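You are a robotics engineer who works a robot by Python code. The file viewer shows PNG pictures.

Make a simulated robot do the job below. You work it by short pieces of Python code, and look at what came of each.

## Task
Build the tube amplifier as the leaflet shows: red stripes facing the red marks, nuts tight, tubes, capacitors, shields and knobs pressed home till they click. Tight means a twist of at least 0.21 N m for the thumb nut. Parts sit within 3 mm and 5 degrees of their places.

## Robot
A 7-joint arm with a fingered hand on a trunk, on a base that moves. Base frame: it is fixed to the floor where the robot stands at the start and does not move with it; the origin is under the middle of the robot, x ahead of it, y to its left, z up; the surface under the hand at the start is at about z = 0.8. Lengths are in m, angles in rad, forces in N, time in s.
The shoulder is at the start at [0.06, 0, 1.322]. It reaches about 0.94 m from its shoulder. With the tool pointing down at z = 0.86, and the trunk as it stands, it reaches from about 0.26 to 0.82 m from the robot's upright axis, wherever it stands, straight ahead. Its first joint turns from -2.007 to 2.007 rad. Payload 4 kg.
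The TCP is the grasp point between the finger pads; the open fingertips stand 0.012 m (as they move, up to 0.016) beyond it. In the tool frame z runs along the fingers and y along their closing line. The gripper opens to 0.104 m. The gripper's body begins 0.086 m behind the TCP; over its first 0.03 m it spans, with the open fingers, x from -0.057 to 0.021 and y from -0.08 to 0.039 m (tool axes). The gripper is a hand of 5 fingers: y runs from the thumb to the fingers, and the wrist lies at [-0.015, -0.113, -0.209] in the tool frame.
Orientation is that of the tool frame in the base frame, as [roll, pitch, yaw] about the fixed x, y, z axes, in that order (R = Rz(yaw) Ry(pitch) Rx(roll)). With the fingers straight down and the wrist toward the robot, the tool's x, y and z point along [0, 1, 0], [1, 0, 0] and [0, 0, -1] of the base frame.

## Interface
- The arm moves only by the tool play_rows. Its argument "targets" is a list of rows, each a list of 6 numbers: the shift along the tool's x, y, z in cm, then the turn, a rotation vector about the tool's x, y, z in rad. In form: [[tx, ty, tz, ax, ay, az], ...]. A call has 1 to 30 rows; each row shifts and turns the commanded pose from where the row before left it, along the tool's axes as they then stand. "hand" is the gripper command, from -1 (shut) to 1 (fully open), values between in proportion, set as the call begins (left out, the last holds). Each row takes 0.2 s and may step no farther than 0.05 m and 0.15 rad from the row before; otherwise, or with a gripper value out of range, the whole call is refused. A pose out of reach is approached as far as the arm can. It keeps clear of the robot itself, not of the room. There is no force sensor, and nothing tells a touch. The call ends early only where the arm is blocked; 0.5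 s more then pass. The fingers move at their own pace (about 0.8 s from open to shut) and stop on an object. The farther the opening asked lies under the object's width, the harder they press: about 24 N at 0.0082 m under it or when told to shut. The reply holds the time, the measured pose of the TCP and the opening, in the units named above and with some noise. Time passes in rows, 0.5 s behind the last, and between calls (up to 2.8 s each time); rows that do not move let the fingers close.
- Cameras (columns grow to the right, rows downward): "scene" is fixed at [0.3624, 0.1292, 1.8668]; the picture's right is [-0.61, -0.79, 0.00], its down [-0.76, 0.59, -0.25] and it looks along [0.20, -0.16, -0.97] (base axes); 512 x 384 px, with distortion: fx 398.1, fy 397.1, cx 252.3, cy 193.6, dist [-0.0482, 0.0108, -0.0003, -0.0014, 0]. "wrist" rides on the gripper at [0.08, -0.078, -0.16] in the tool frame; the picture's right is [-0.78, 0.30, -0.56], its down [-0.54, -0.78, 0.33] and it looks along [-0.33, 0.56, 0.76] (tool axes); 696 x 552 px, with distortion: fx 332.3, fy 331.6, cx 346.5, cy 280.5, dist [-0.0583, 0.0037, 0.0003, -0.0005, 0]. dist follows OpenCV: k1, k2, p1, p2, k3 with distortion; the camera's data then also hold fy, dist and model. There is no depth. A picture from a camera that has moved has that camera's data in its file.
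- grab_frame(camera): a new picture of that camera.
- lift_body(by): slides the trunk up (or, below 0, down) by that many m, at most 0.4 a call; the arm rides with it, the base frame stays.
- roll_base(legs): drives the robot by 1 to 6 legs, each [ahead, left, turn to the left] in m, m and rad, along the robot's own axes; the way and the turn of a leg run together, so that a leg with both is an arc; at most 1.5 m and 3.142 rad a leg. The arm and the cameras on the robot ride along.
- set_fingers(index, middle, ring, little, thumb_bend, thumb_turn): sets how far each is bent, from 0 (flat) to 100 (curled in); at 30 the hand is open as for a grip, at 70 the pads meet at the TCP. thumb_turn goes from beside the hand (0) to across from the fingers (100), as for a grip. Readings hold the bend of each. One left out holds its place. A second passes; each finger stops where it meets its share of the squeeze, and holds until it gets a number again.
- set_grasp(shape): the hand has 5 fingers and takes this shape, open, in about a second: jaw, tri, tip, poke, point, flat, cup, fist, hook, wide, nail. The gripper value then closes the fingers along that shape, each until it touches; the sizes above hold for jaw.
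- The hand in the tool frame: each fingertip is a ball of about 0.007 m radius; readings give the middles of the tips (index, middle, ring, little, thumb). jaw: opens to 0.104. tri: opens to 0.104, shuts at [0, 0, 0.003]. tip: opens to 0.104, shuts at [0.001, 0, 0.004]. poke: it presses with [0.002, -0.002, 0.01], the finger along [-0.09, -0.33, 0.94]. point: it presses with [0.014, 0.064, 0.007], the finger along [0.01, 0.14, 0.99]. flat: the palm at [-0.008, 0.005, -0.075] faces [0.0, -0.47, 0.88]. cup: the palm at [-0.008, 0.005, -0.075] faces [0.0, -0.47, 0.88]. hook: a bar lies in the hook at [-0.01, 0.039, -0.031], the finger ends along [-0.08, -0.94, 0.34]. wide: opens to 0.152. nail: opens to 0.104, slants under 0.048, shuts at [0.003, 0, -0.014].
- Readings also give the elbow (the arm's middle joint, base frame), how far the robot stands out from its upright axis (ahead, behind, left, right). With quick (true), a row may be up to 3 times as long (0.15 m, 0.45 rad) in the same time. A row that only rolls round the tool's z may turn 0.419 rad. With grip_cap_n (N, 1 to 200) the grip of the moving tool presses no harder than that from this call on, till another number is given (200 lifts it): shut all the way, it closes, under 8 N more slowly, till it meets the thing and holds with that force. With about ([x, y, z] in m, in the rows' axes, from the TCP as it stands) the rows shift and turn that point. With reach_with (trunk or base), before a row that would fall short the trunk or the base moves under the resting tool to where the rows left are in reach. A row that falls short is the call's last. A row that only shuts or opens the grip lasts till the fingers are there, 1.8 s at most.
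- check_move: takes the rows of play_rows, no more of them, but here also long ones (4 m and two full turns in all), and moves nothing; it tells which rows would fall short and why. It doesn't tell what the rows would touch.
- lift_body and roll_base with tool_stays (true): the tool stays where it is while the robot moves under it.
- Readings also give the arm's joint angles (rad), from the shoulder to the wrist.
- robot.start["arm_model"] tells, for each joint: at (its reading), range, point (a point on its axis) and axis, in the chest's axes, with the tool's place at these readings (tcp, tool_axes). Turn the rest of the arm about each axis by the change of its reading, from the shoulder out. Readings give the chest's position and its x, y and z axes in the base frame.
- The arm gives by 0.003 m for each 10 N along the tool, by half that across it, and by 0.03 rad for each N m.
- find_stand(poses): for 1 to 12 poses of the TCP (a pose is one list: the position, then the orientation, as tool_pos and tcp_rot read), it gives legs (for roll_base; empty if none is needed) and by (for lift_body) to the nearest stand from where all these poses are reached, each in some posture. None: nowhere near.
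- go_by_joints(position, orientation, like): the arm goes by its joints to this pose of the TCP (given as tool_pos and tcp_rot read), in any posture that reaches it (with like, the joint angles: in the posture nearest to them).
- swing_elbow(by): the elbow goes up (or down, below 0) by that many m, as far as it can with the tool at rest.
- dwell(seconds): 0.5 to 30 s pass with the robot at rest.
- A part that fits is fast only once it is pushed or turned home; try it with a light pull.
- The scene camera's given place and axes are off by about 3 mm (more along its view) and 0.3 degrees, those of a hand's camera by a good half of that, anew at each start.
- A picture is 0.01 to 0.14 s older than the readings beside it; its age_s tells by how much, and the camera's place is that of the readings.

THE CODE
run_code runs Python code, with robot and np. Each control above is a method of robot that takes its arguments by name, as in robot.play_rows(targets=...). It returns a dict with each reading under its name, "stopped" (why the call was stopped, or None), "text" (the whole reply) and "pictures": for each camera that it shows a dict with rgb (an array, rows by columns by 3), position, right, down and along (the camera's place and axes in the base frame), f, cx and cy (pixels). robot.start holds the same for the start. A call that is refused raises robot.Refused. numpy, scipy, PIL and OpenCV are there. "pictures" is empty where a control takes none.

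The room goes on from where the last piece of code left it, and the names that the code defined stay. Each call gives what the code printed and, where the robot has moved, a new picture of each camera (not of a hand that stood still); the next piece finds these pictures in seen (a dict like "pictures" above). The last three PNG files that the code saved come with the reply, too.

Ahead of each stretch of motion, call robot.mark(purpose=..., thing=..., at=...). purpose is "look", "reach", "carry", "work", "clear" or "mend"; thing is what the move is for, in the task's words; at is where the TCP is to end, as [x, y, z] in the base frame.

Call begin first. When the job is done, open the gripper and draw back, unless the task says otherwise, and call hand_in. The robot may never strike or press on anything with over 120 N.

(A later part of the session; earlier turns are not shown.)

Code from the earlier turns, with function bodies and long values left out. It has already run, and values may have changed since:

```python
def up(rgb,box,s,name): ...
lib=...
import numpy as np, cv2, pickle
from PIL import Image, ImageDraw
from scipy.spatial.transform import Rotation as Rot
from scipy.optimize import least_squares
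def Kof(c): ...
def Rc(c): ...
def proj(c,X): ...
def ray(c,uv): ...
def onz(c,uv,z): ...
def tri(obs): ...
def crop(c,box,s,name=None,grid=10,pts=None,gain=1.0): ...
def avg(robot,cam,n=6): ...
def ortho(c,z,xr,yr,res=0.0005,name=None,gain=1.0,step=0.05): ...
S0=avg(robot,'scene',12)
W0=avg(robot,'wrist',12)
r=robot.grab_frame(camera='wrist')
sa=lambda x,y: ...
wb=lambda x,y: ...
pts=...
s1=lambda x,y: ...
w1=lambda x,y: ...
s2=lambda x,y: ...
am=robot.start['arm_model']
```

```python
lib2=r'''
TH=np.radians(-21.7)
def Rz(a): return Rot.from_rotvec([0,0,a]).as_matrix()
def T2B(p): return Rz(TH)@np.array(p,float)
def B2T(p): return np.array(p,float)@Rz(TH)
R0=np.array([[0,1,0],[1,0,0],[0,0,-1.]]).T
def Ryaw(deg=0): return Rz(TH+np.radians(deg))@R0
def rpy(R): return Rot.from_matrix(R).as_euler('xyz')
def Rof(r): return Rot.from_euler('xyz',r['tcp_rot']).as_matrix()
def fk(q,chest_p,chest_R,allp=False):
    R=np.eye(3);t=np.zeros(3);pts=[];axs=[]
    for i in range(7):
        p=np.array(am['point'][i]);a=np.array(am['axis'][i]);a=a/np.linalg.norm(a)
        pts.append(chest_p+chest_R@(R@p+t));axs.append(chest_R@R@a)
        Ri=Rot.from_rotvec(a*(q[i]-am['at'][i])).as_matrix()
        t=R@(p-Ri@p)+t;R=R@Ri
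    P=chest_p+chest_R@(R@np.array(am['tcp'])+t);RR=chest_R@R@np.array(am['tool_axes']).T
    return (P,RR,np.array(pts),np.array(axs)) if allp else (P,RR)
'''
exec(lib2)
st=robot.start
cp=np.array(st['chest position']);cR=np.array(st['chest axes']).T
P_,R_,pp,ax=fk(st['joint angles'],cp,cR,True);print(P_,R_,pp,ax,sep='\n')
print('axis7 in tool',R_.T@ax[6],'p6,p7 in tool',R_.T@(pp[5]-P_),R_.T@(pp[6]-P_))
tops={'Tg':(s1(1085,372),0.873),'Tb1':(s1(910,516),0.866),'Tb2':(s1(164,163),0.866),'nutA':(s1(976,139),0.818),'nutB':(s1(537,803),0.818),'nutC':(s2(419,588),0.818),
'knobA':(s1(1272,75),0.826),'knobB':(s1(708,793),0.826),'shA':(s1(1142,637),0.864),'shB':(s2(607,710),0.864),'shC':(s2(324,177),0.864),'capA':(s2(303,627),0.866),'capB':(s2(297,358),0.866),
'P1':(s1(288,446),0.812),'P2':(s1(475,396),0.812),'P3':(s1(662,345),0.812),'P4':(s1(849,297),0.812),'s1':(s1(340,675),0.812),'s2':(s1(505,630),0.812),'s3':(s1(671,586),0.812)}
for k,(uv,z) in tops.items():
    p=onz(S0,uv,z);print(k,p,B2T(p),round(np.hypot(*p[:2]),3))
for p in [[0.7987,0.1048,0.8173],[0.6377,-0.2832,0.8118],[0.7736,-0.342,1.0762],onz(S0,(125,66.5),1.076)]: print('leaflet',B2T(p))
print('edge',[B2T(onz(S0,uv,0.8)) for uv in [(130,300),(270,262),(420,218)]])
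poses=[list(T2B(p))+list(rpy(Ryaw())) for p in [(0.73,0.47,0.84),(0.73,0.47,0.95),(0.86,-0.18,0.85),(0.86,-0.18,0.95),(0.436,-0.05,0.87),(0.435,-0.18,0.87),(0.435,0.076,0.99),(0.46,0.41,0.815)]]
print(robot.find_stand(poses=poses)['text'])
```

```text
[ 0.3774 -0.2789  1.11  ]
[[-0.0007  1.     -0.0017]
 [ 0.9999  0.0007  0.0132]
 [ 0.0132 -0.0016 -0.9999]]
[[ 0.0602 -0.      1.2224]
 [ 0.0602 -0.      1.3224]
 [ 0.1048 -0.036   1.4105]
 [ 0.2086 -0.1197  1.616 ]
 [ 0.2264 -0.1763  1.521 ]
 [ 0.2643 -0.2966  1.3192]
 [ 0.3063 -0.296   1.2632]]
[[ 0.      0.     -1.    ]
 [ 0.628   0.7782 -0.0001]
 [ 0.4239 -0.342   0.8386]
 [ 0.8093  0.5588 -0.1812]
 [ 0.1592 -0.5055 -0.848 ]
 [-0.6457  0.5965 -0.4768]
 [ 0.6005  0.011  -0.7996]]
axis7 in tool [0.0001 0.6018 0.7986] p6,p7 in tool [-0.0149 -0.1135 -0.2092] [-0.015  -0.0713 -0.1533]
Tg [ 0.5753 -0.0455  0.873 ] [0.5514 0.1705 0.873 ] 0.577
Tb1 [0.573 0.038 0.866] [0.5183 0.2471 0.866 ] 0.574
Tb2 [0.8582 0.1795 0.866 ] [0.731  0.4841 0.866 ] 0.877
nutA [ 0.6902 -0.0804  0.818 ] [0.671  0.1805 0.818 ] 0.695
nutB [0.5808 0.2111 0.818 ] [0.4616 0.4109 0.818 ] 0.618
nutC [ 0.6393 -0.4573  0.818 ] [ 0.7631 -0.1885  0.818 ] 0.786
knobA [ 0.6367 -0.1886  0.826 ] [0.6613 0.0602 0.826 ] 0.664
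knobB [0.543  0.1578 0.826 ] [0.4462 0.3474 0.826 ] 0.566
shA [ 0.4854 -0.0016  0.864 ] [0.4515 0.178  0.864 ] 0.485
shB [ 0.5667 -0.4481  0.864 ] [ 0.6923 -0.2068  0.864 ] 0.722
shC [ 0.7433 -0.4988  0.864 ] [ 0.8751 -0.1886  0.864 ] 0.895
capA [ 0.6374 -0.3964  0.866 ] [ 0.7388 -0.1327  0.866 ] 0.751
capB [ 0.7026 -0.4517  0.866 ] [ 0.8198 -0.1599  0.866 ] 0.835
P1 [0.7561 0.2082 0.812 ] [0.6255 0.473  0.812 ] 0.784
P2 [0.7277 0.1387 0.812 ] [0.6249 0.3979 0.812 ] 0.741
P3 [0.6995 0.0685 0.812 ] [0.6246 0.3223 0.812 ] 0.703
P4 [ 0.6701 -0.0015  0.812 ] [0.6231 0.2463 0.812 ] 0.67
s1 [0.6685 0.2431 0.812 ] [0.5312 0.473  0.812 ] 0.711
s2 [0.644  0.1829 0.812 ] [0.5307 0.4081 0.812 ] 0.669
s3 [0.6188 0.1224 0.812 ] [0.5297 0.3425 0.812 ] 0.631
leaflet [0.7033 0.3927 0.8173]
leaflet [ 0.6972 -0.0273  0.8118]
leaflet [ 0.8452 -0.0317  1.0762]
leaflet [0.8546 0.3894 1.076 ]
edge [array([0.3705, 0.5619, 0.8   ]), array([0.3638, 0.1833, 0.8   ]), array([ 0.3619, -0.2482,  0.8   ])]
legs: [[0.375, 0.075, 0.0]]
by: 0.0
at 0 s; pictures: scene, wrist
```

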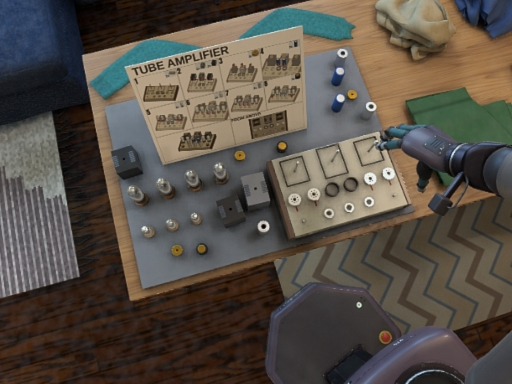

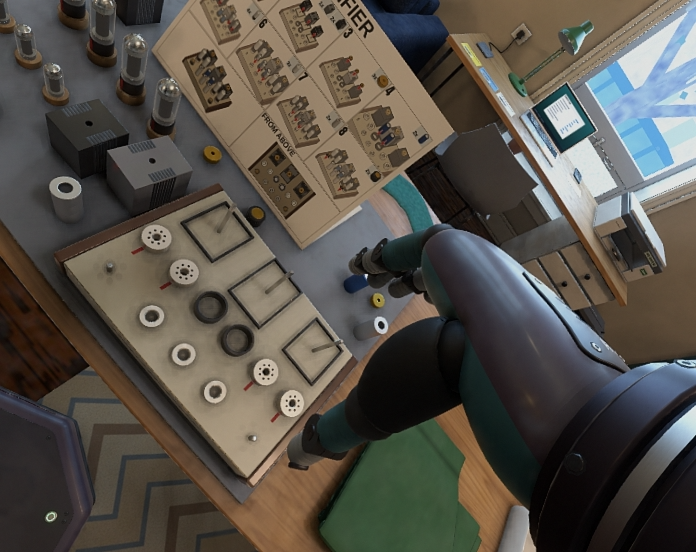

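```python
fs=[robot.grab_frame(camera='wrist')['pictures']['wrist'] for i in range(5)]
for f in fs: print(f['position'],f['along'],f['right'],f['age_s'],f['rgb'].mean())
print(np.std(fs[0]['rgb'].astype(float)-fs[1]['rgb']))
Rt=Rof(st); c=st['pictures']['wrist']
print(Rt.T@(c['position']-st['tool_pos']), Rc(c)@Rt)
lib3=r'''
class G: pass
def slerp(Ra,Rb,t): return Ra@Rot.from_rotvec(t*Rot.from_matrix(Ra.T@Rb).as_rotvec()).as_matrix()
def ang(Ra,Rb): return np.linalg.norm(Rot.from_matrix(Ra.T@Rb).as_rotvec())
def sync(r): G.p=np.array(r['tool_pos'],float); G.R=Rof(r)
def plan(wps,v=0.04,w=0.13,blend=0.04,p0=None,R0_=None,ease=True):
    """wps: list of (pos in base, R or None). Rounded corners, eased ends. returns poses"""
    P=[G.p if p0 is None else p0];Rs=[G.R if R0_ is None else R0_]
    for p,R in wps: P.append(np.array(p,float));Rs.append(Rs[-1] if R is None else R)
    n=len(P)-1;L=[np.linalg.norm(P[i+1]-P[i]) for i in range(n)]
    N=60;D=[]
    for i in range(n):
        for t in np.linspace(0,1,N,endpoint=False): D.append([P[i]+t*(P[i+1]-P[i]),slerp(Rs[i],Rs[i+1],t),i,t])
    D.append([P[-1],Rs[-1],n-1,1.])
    for i in range(1,n):
        if min(L[i-1],L[i])<1e-4: continue
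        b=min(blend,0.49*L[i-1],0.49*L[i]);u0=(P[i]-P[i-1])/L[i-1];u1=(P[i+1]-P[i])/L[i]
        for d in D:
            s=None
            if d[2]==i-1: s=-(1-d[3])*L[i-1]
            elif d[2]==i: s=d[3]*L[i]
            if s is not None and abs(s)<b:
                t=(s+b)/(2*b);d[0]=(1-t)**2*(P[i]-b*u0)+2*t*(1-t)*P[i]+t*t*(P[i]+b*u1)
    c=np.r_[0,np.cumsum([max(np.linalg.norm(D[i+1][0]-D[i][0])/v,ang(D[i][1],D[i+1][1])/w,1e-9) for i in range(len(D)-1)])]
    tot=c[-1]
    if ease and tot>1.5:
        m=int(np.ceil(tot+1.6));wt=np.ones(m);wt[0]=.5;wt[-1]=.3
        if m>3: wt[-2]=.65
    else: m=max(1,int(np.ceil(tot-1e-6)));wt=np.ones(m)
    out=[]
    for s in np.cumsum(wt)/wt.sum()*tot:
        j=min(np.searchsorted(c,s),len(c)-1);j=max(j,1);t=np.clip((s-c[j-1])/(c[j]-c[j-1]),0,1)
        out.append((D[j-1][0]+t*(D[j][0]-D[j-1][0]),slerp(D[j-1][1],D[j][1],t)))
    out[-1]=(P[-1],Rs[-1])
    return out
def torows(poses):
    p,R=G.p,G.R;rows=[]
    for q,S in poses:
        rows.append([float(x) for x in np.r_[100*R.T@(q-p),Rot.from_matrix(R.T@S).as_rotvec()]]);p,R=q,S
    return rows
def show(r):
    e=np.array(r['tool_pos'])-G.p;er=Rot.from_matrix(Rof(r)@G.R.T).as_rotvec()
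    print('t',r['clock'],'T',B2T(r['tool_pos']),'err mm',np.round(B2T(e)*1e3,1),'rot err deg',np.round(np.degrees(B2T(er)),2),'w',r['gripper_width'],'q',r['joint angles'],'stop',r['stopped'])
def play(poses,hand=None,quiet=False,**kw):
    while poses:
        part,poses=poses[:30],poses[30:]
        a=dict(targets=torows(part),**kw)
        if hand is not None: a['hand']=float(hand)
        r=robot.play_rows(**a);G.p,G.R=part[-1];G.r=r;G.log.append(r)
        if not quiet or r['stopped']: show(r)
        if r['stopped']:
            print(r['text']);break
    return r
def go(wps,hand=None,v=0.04,w=0.13,blend=0.04,ease=True,quiet=False,**kw):
    return play(plan([(T2B(p),R) for p,R in wps],v,w,blend,ease=ease),hand,quiet,**kw)
def chk(wps,**kw):
    print(robot.check_move(targets=torows([(T2B(p),R) for p,R in wps]),**kw)['text'])
def grip(hand,**kw): return play([(G.p,G.R)],hand,**kw)
def mark(purpose,thing,at): robot.mark(purpose=purpose,thing=thing,at=[float(x) for x in T2B(at)])
def hw(w): return float(np.clip(2*w/0.104-1,-1,1))
def cur(): return B2T(G.p)
'''
exec(lib3); G.log=[]; sync(st); VIEWS={'W0':W0}
```

```text
[ 0.3011 -0.1823  1.2755] [ 0.5548 -0.3333 -0.7623] [ 0.2984 -0.7756  0.5562] 0.045 87.69545262091177
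[ 0.3011 -0.1823  1.2755] [ 0.5548 -0.3333 -0.7623] [ 0.2984 -0.7756  0.5562] 0.045 88.3557925898162
[ 0.3011 -0.1823  1.2755] [ 0.5548 -0.3333 -0.7623] [ 0.2984 -0.7756  0.5562] 0.045 85.38715538064301
[ 0.3011 -0.1823  1.2755] [ 0.5548 -0.3333 -0.7623] [ 0.2984 -0.7756  0.5562] 0.045 91.0663505053029
[ 0.3011 -0.1823  1.2755] [ 0.5548 -0.3333 -0.7623] [ 0.2984 -0.7756  0.5562] 0.045 93.33265832361597
1.1385441916142556
[ 0.0808 -0.077  -0.1614] [[-0.7765  0.2965 -0.5559]
 [-0.5348 -0.7768  0.3327]
 [-0.3332  0.5556  0.7618]]
at 0 s; pictures: none, as the robot has not moved
```

```python
robot.mark(purpose='reach',thing='grey transformer',at=[0.335,-0.37,1.114])
r=robot.roll_base(legs=[[0.078,0.022,-0.378]])
print(r['text']); sync(r); G.r=r; G.log.append(r)
print(B2T(r['robot x, y, heading'][:2]+[0]), cur())
```

```text
clock: 1.6
tool_pos: [0.3307, -0.3786, 1.1143]
tcp_rot: [-3.138, 0.001, 1.189]
gripper_width: 0.1036
shape: jaw
bend: [30.0, 30.0, 30.0, 30.0, 30.0, 97.0]
fingertips: [[0.0052, 0.0579, 0.0033], [-0.011, 0.0588, 0.0038], [-0.0274, 0.0585, 0.0002], [-0.0436, 0.0569, -0.0188], [-0.0002, -0.0582, 0.0026]]
joint angles: [0.681, 0.574, -0.34, 2.065, -1.674, -0.695, 0.935]
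elbow: [0.2294, -0.1821, 1.6158]
trunk travel left (down, up): [-0.902, 0.088]
robot x, y, heading: [0.0825, 0.0084, -0.385]
stands out: [0.452, 0.276, 0.279, 0.338]
chest position: [0.0874, 0.0242, 1.3234]
chest axes: [[0.9276, -0.3735, -0.0004], [0.3735, 0.9275, -0.0138], [0.0055, 0.0127, 0.9999]]
[0.0735 0.0383 0.    ] [ 0.4473 -0.2295  1.1143]
at 2 s; pictures: scene, wrist
```

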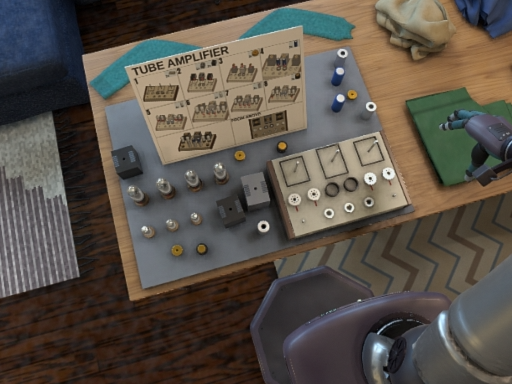

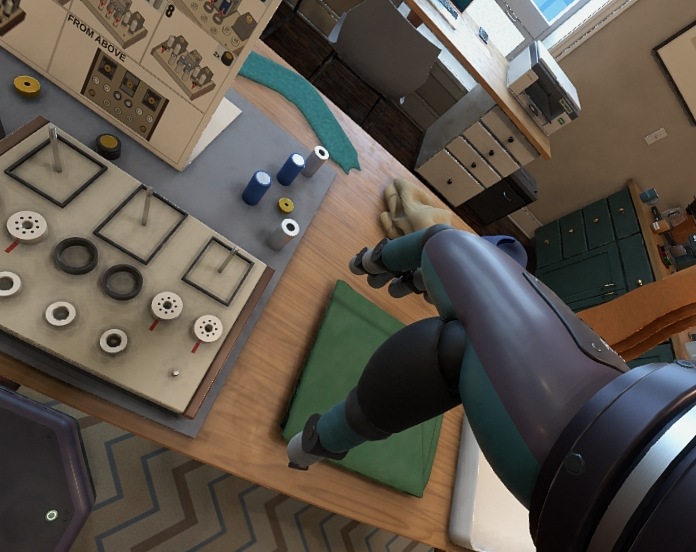

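```python
def snap(name,n=4,scene=False):
    c=avg(robot,'wrist',n); c['r']={k:v for k,v in G.r.items() if k!='pictures'}; c['cmd']=(G.p.copy(),G.R.copy()); VIEWS[name]=c
    if scene: VIEWS['S'+name]=avg(robot,'scene',n)
    return c
snap('W1',8,True)
print(Rof(G.r).T@(VIEWS['W1']['position']-G.r['tool_pos']))
mark('reach','grey transformer',(0.551,0.172,0.845))
r=go([((0.50,-0.09,1.02),Ryaw())])
c=snap('W2',8); print(Rof(r).T@(c['position']-r['tool_pos']), Rc(c)@Rof(r))
```

```text
[ 0.0809 -0.0802 -0.1604]
t 4.4 T [ 0.4984 -0.0876  1.0191] err mm [-1.6  2.4 -0.9] rot err deg [-0.17  0.21 -0.18] w 0.1036 q [0.365, 0.792, -0.199, 2.215, -0.789, -0.614, 0.361] stop None
[ 0.0784 -0.0778 -0.161 ] [[-0.7764  0.2975 -0.5556]
 [-0.535  -0.777   0.3316]
 [-0.3331  0.5547  0.7625]]
at 4 s; pictures: scene, wrist
```

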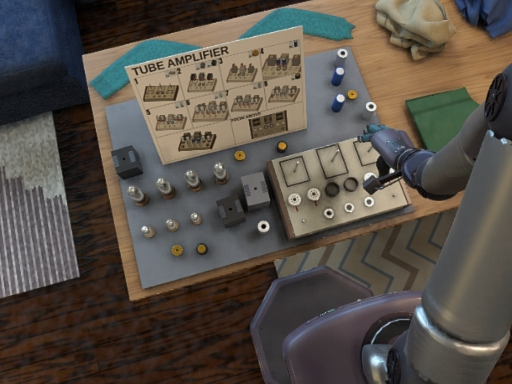

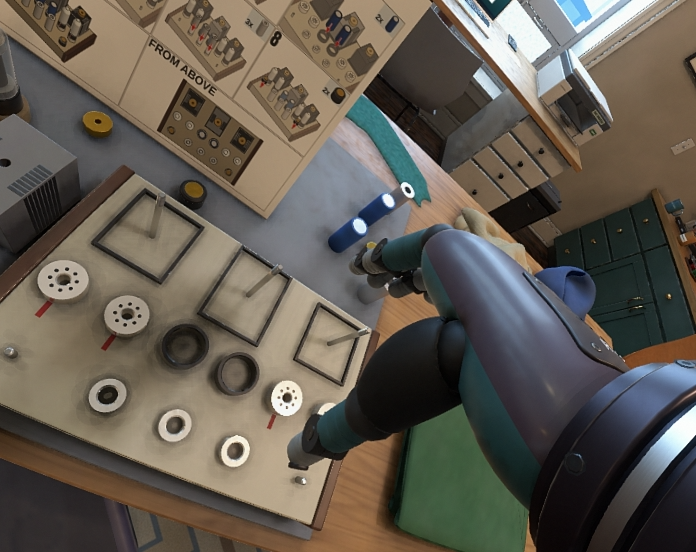

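```python
MR=np.array([[-0.7765,0.297,-0.5557],[-0.535,-0.777,0.332],[-0.3331,0.555,0.7622]]);U,_,Vt=np.linalg.svd(MR);MR=U@Vt
MP=np.array([0.08,-0.078,-0.16])
def toolof(c):
    R=Rc(c).T@MR; return c['position']-R@MP,R
def show(r):
    e=np.array(r['tool_pos'])-G.p;er=Rot.from_matrix(Rof(r)@G.R.T).as_rotvec()
    s=''
    if r['pictures'] and 'wrist' in r['pictures']:
        p,R=toolof(r['pictures']['wrist']); s=' camerr '+str(np.round(B2T(p-G.p)*1e3,1))+str(np.round(np.degrees(B2T(Rot.from_matrix(R@G.R.T).as_rotvec())),2))
    print('t',r['clock'],'cmd',B2T(G.p),'err mm',np.round(B2T(e)*1e3,1),np.round(np.degrees(B2T(er)),2),s,'w',r['gripper_width'],'q',np.round(r['joint angles'],2),'stop',r['stopped'])
show(r)
r=go([((0.54,0.12,0.99),Ryaw()),((0.551,0.172,0.935),Ryaw())])
c=snap('W3',8)
```

```text
t 4.4 cmd [ 0.5  -0.09  1.02] err mm [-1.6  2.4 -0.9] [-0.17  0.21 -0.18]  w 0.1036 q [ 0.36  0.79 -0.2   2.22 -0.79 -0.61  0.36] stop None
t 6.7 cmd [0.551 0.172 0.935] err mm [-2.   0.5  1.1] [-0.06  0.32 -0.18]  w 0.1036 q [-0.48  1.06 -0.15  2.04  0.23 -0.56  0.22] stop None
at 7 s; pictures: scene, wrist
```

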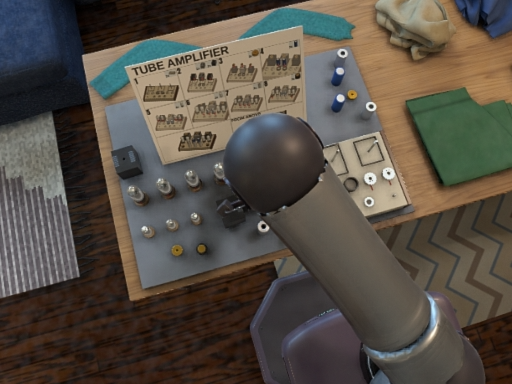

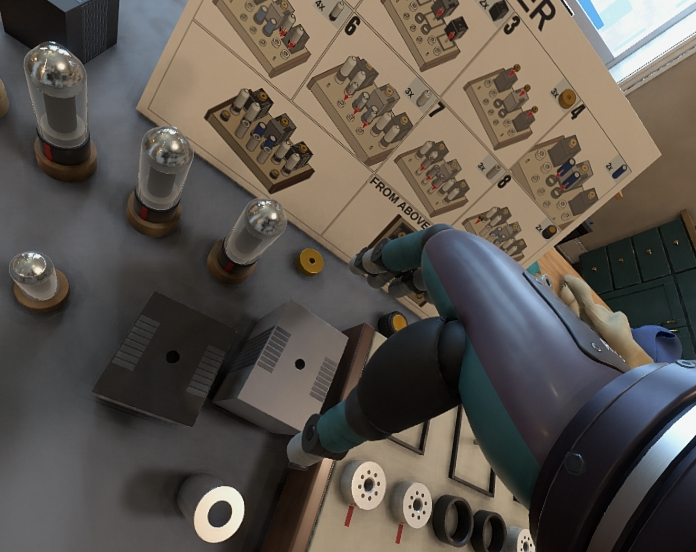

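```python
for k in ['W1','W2','W3']:
    c=VIEWS[k];p,R=toolof(c);print(k,B2T(p-c['cmd'][0])*1e3,B2T(p-c['r']['tool_pos'])*1e3,np.degrees(B2T(Rot.from_matrix(R@c['cmd'][1].T).as_rotvec())))
def plane(c,o,ex,ey,W,H,name,gain=1):
    X,Y=np.meshgrid(np.linspace(0,1,W),np.linspace(0,1,H))
    Pw=o+X.ravel()[:,None]*ex+Y.ravel()[:,None]*ey
    uv=proj(c,Pw).reshape(H,W,2).astype(np.float32)
    im=cv2.remap(c['rgb'].astype(np.float32),uv[...,0],uv[...,1],cv2.INTER_CUBIC)
    Image.fromarray(np.clip(im*gain,0,255).astype(np.uint8)).save(name)
o=T2B((0.85,0.395,1.076));ex=T2B((0,-0.425,0));ey=T2B((-0.15,0,-0.265))
plane(VIEWS['W3'],o,ex,ey,1500,1070,'a.png',1.3)
plane(VIEWS['W2'],o,ex,ey,1500,1070,'b.png',1.3)
crop(VIEWS['W3'],(80,230,400,480),4,'c.png',grid=20,gain=1.5)
```

```text
W1 [-2.2175  0.9582  0.374 ] [-2.2175  0.9582  0.374 ] [ 0.0358 -0.0173 -0.0396]
W2 [-1.4848  0.7991  0.0272] [ 0.096  -1.5803  0.9272] [-0.1739  0.234  -0.1668]
W3 [-1.4139  0.2521 -0.1026] [ 0.5687 -0.2717 -1.2026] [-0.13    0.1365 -0.264 ]
at 7 s; pictures: a.png, b.png, c.png
```

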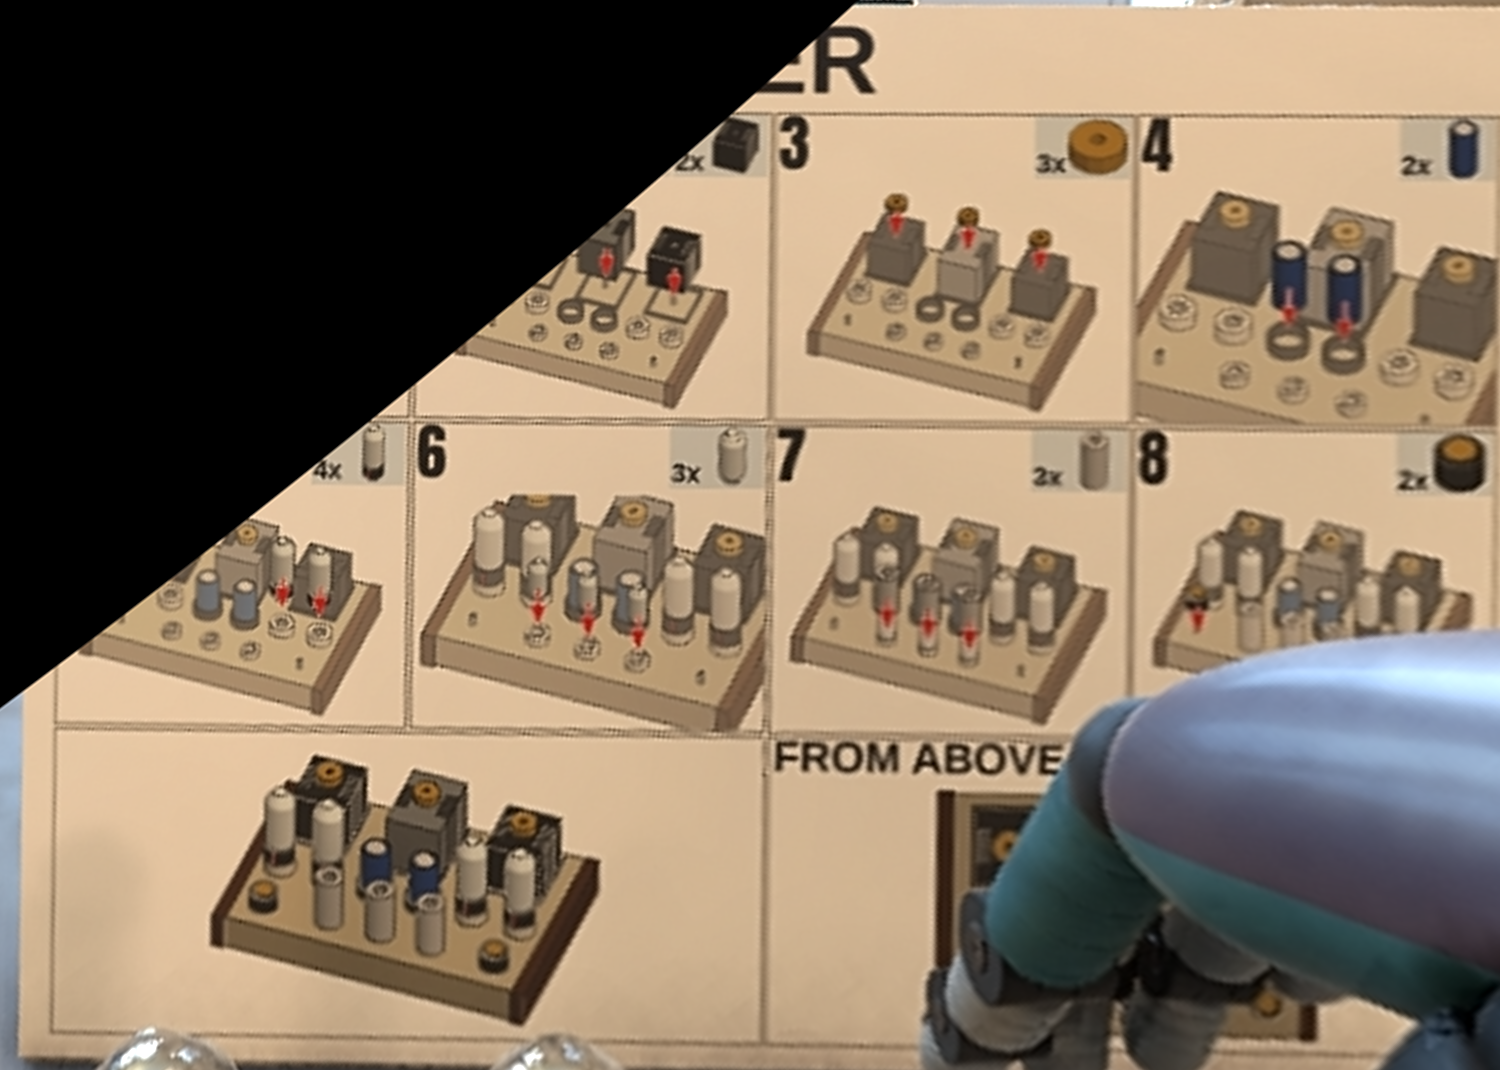

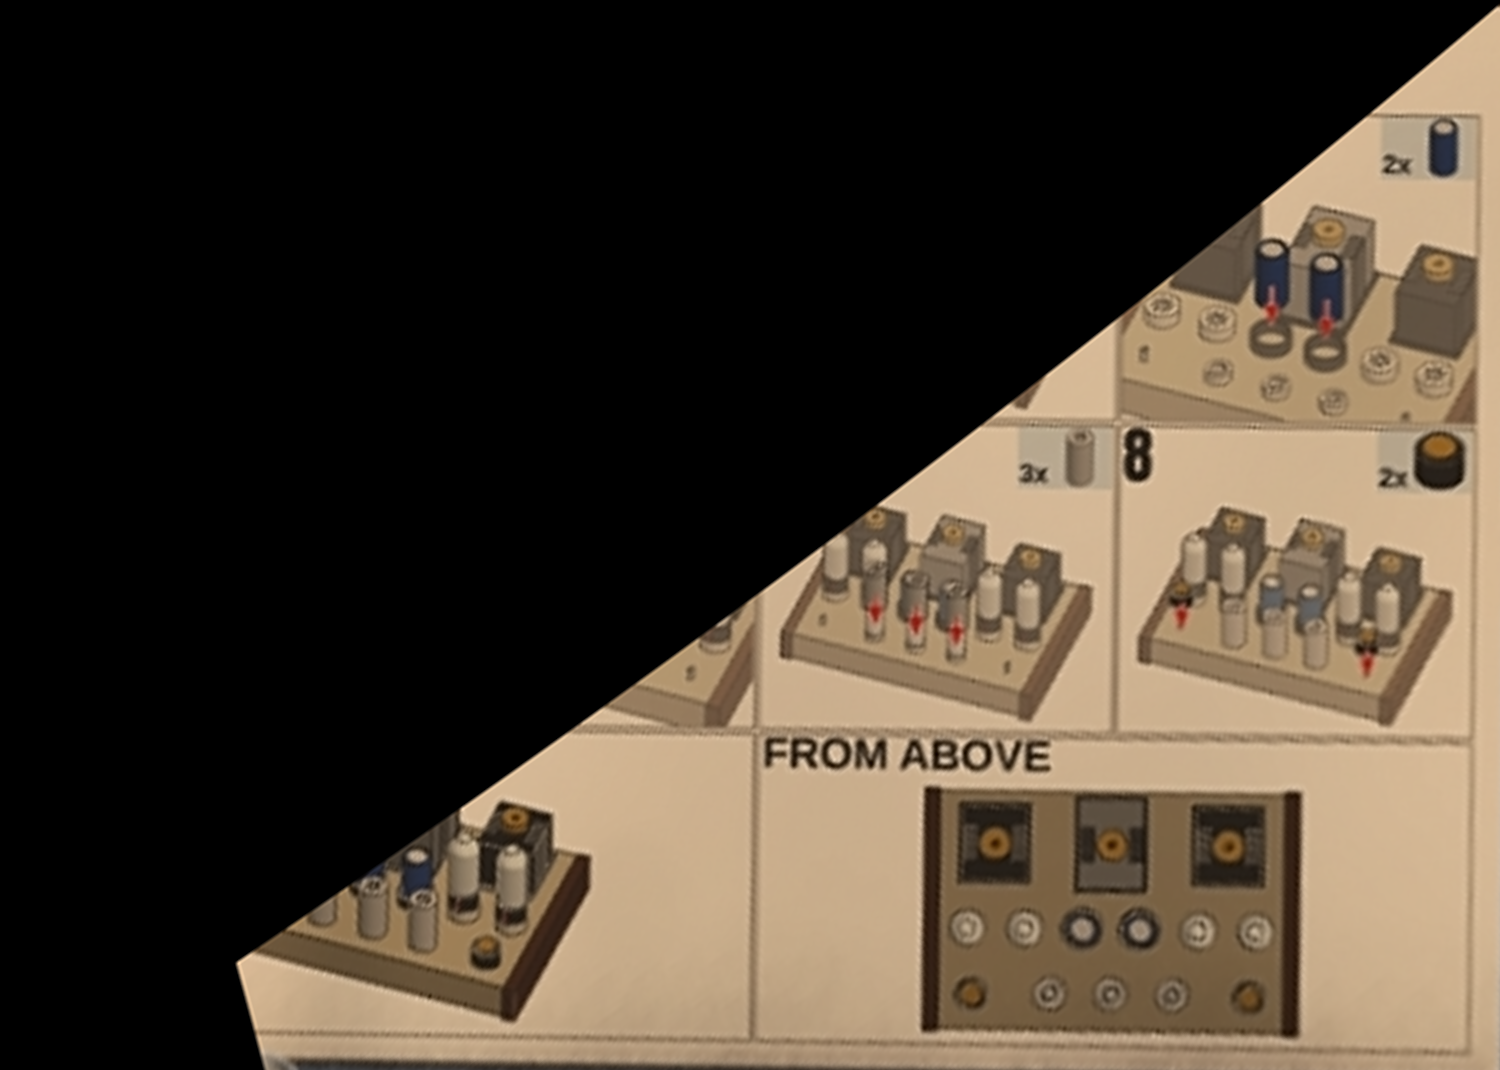

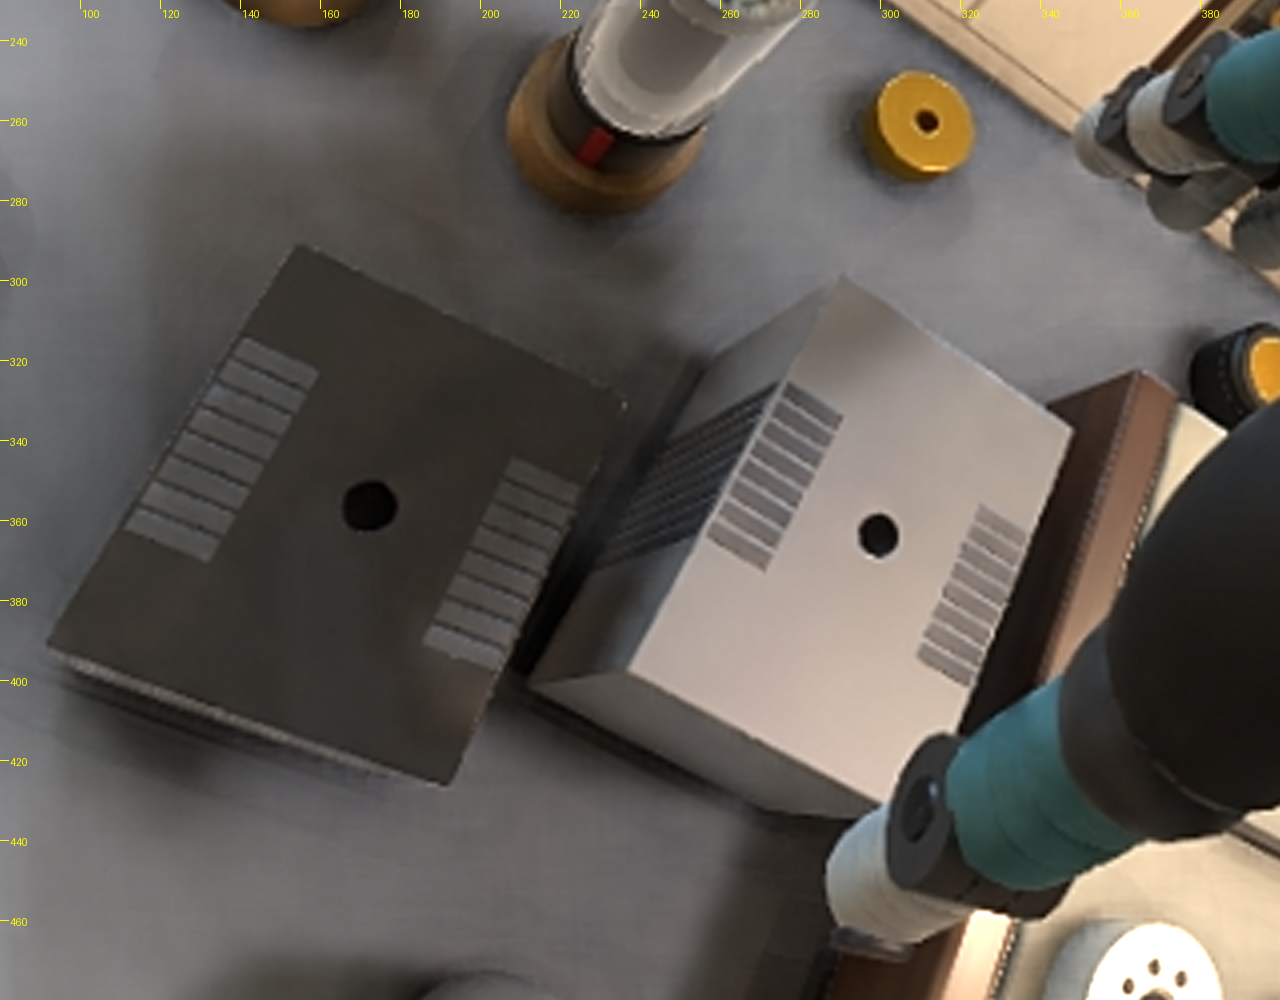

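```python
lib4=r'''
from scipy.ndimage import map_coordinates, gaussian_filter1d
def pT(c,X): return proj(c,np.atleast_2d(np.array(X,float))@Rz(TH).T)
def oT(c,uv,z): return B2T(onz(c,uv,z))
def edges(c,uv,nr,k=3,pol=0,ch=None):
    s=np.arange(-k-1,k+1.01,0.25)
    X=uv[:,None,:]+s[None,:,None]*nr[:,None,:]
    tg=np.stack([-nr[:,1],nr[:,0]],1)
    im=c['rgb'].astype(np.float32)
    def samp(I): return np.mean([map_coordinates(I,[(X[...,1]+o*tg[:,1:2]),(X[...,0]+o*tg[:,0:1])],order=1,mode='nearest') for o in(-.7,0,.7)],0)
    if pol==0:
        g=np.sqrt(sum(gaussian_filter1d(samp(im[...,j]),2.4,axis=1,order=1)**2 for j in range(3))/3)*4
    else:
        I=im.mean(2) if ch is None else im@np.array(ch,np.float32)
        g=pol*gaussian_filter1d(samp(I),2.4,axis=1,order=1)*4
    g[:,:3]=-1e9;g[:,-3:]=-1e9
    j=g.argmax(1);i=np.arange(len(j));a,b,d=g[i,j-1],g[i,j],g[i,np.minimum(j+1,g.shape[1]-1)]
    ok=(a>-1e8)&(d>-1e8)
    off=np.where(ok,0.5*(a-d)/np.minimum(a-2*b+d,-1e-6),0)
    E=uv+(s[j]+0.25*off)[:,None]*nr
    H,W=im.shape[:2];ok&=(E[:,0]>2)&(E[:,0]<W-3)&(E[:,1]>2)&(E[:,1]<H-3)
    return E,np.where(ok,b,0)
def circ(C,r,t): return np.array(C)+r*np.c_[np.cos(t),np.sin(t),0*t]
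def fitcirc(c,C,r,pol=0,ks=(4,2,1.5),arc=(0,360),fixr=False,ch=None,n=72):
    C=np.array(C,float);t=np.radians(np.linspace(*arc,n,endpoint=False))
    for k in ks:
        uv=pT(c,circ(C,r,t));tg=pT(c,circ(C,r,t+.01))-uv;nr=np.stack([tg[:,1],-tg[:,0]],1);nr/=np.linalg.norm(nr,axis=1,keepdims=True)
        nr*=np.sign(((uv-pT(c,C))*nr).sum(1))[:,None]
        E,g=edges(c,uv,nr,k,pol,ch);m=g>max(1.5,0.25*np.percentile(g,70))
        if m.sum()<8: return None
        Q=oT(c,E[m],C[2])[:,:2]
        sc=np.linalg.norm(B2T(c['position'])-C)/c['f']
        f=lambda x:(np.linalg.norm(Q-x[:2],axis=1)-(r if fixr else x[2]))/sc
        o=least_squares(f,np.r_[C[:2],r],loss='cauchy',f_scale=0.4,x_scale=1e-3);C[:2]=o.x[:2]
        if not fixr: r=o.x[2]
    return dict(C=C,r=r,uv=pT(c,C)[0],res=np.median(np.abs(o.fun)),n=int((np.abs(o.fun)<.7).sum()),E=E[m])
def rect(C,da,dl,yaw=0):
    R=Rz(np.radians(yaw));return np.array([np.array(C)+R@np.array([sa*da/2,sl*dl/2,0]) for sa,sl in[(1,1),(1,-1),(-1,-1),(-1,1)]])
def segpts(A,B,n=20,m=0.08): return A+np.linspace(m,1-m,n)[:,None]*(B-A)
def segedges(c,A,B,k=3,n=24,pol=0,m=0.08,ch=None):
    uv=pT(c,segpts(A,B,n,m));tg=np.gradient(uv,axis=0);nr=np.stack([tg[:,1],-tg[:,0]],1);nr/=np.linalg.norm(nr,axis=1,keepdims=True)
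    E,g=edges(c,uv,nr,k,pol,ch);return E[g>max(1.0,0.3*np.percentile(g,70))]
def lineres(c,E,A,B):
    o=B2T(c['position']);n=np.cross(A-o,B-o);n/=np.linalg.norm(n)
    return (B2T(ray(c,E))@n)*c['f']
'''
exec(lib4)
ch0={'O1':(0.496,0.0815,0.864),'O2':(0.496,0.028,0.864),'O3':(0.496,-0.130,0.864),'O4':(0.496,-0.183,0.864),'N1':(0.4365,0.006,0.861),'N2':(0.4365,-0.05,0.861),'N3':(0.4365,-0.106,0.861)}
OBS=[]
vis={'W0':list(ch0),'W1':['O2','O1','O3','O4','N2','N3'],'W2':['O1','O2','O3','N1','N2','N3'],'W3':['O1','O2'],'SW1':list(ch0)}
ims=[]
for v,ks in vis.items():
    c=VIEWS[v];Es=[]
    for k in ks:
        f=fitcirc(c,ch0[k],0.0165 if k[0]=='O' else 0.0125,pol=-1,ks=(6,3,1.5) if v[0]=='W' else (2,1.5))
        print(v,k,f['C'],round(f['r'],4),round(f['res'],2),f['n']);OBS.append((v,k,f['uv']));Es+=list(f['E'])
    if v=='W2': crop(c,(0,150,400,500),3.5,'a.png',grid=20,pts=Es)
    if v=='W1': crop(c,(0,100,330,420),4,'b.png',grid=20,pts=Es)
```

```text
W0 O1 [0.4974 0.0833 0.864 ] 0.0164 0.06 72
W0 O2 [0.4969 0.03   0.864 ] 0.0164 0.04 72
W0 O3 [ 0.4952 -0.1296  0.864 ] 0.0163 0.07 72
W0 O4 [ 0.4946 -0.1825  0.864 ] 0.0164 0.08 72
W0 N1 [0.4367 0.0065 0.861 ] 0.0124 0.04 72
W0 N2 [ 0.4363 -0.0494  0.861 ] 0.0124 0.03 72
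W0 N3 [ 0.4357 -0.1054  0.861 ] 0.0124 0.05 72
W1 O2 [0.4936 0.0307 0.864 ] 0.0164 0.04 72
Traceback (most recent call last):
  File "code11", line 57, in <module>
    print(v,k,f['C'],round(f['r'],4),round(f['res'],2),f['n']);OBS.append((v,k,f['uv']));Es+=list(f['E'])
              ~^^^^^
TypeError: 'NoneType' object is not subscriptable
at 7 s; pictures: none, as the robot has not moved
```

```python
OBS=[]
for v,ks in vis.items():
    c=VIEWS[v];Es=[]
    for k in ks:
        f=fitcirc(c,ch0[k],0.0165 if k[0]=='O' else 0.0125,pol=-1,ks=(6,4,3,1.5) if v[0]=='W' else (2,1.5))
        if f is None: print(v,k,'none',pT(c,ch0[k]));continue
        print(v,k,f['C'],round(f['r'],4),round(f['res'],2),f['n']);Es+=list(f['E'])
        if f['n']>45: OBS.append((v,k,f['uv']))
    if v=='W2': crop(c,(0,150,400,500),3.5,'a.png',grid=20,pts=Es)
    if v=='W1': crop(c,(0,100,330,420),4,'b.png',grid=20,pts=Es)
```

```text
W0 O1 [0.4974 0.0833 0.864 ] 0.0164 0.06 72
W0 O2 [0.4969 0.03   0.864 ] 0.0164 0.04 72
W0 O3 [ 0.4952 -0.1296  0.864 ] 0.0163 0.07 72
W0 O4 [ 0.4946 -0.1825  0.864 ] 0.0164 0.08 72
W0 N1 [0.4367 0.0065 0.861 ] 0.0124 0.04 72
W0 N2 [ 0.4363 -0.0494  0.861 ] 0.0124 0.03 72
W0 N3 [ 0.4357 -0.1054  0.861 ] 0.0124 0.05 72
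W1 O2 [0.4936 0.0307 0.864 ] 0.0164 0.04 72
W1 O1 none [[-20.7599 194.3483]]
W1 O3 [ 0.4921 -0.1287  0.864 ] 0.0164 0.04 72
W1 O4 [ 0.4915 -0.1817  0.864 ] 0.0163 0.05 72
W1 N2 [ 0.4332 -0.0492  0.861 ] 0.0124 0.04 72
W1 N3 [ 0.4327 -0.105   0.861 ] 0.0124 0.05 72
W2 O1 [0.4943 0.081  0.864 ] 0.0165 0.04 72
W2 O2 [0.4937 0.0274 0.864 ] 0.0165 0.07 72
W2 O3 [ 0.4923 -0.133   0.864 ] 0.0165 0.09 72
W2 N1 [0.4337 0.0041 0.861 ] 0.0125 0.04 72
W2 N2 [ 0.4333 -0.052   0.861 ] 0.0125 0.05 72
W2 N3 [ 0.4328 -0.1081  0.861 ] 0.0125 0.05 72
W3 O1 [0.4957 0.0817 0.864 ] 0.0159 0.58 20
W3 O2 [0.4922 0.024  0.864 ] 0.0123 0.28 26
SW1 O1 [0.4973 0.0801 0.864 ] 0.0161 0.06 72
SW1 O2 [0.4968 0.0275 0.864 ] 0.0162 0.04 72
SW1 O3 [ 0.4956 -0.13    0.864 ] 0.0163 0.07 72
SW1 O4 [ 0.4953 -0.1828  0.864 ] 0.0166 0.13 72
SW1 N1 [0.4378 0.005  0.861 ] 0.0125 0.05 72
SW1 N2 [ 0.4376 -0.0504  0.861 ] 0.0125 0.02 72
SW1 N3 [ 0.4373 -0.1055  0.861 ] 0.0125 0.05 72
at 7 s; pictures: b.png, a.png
```

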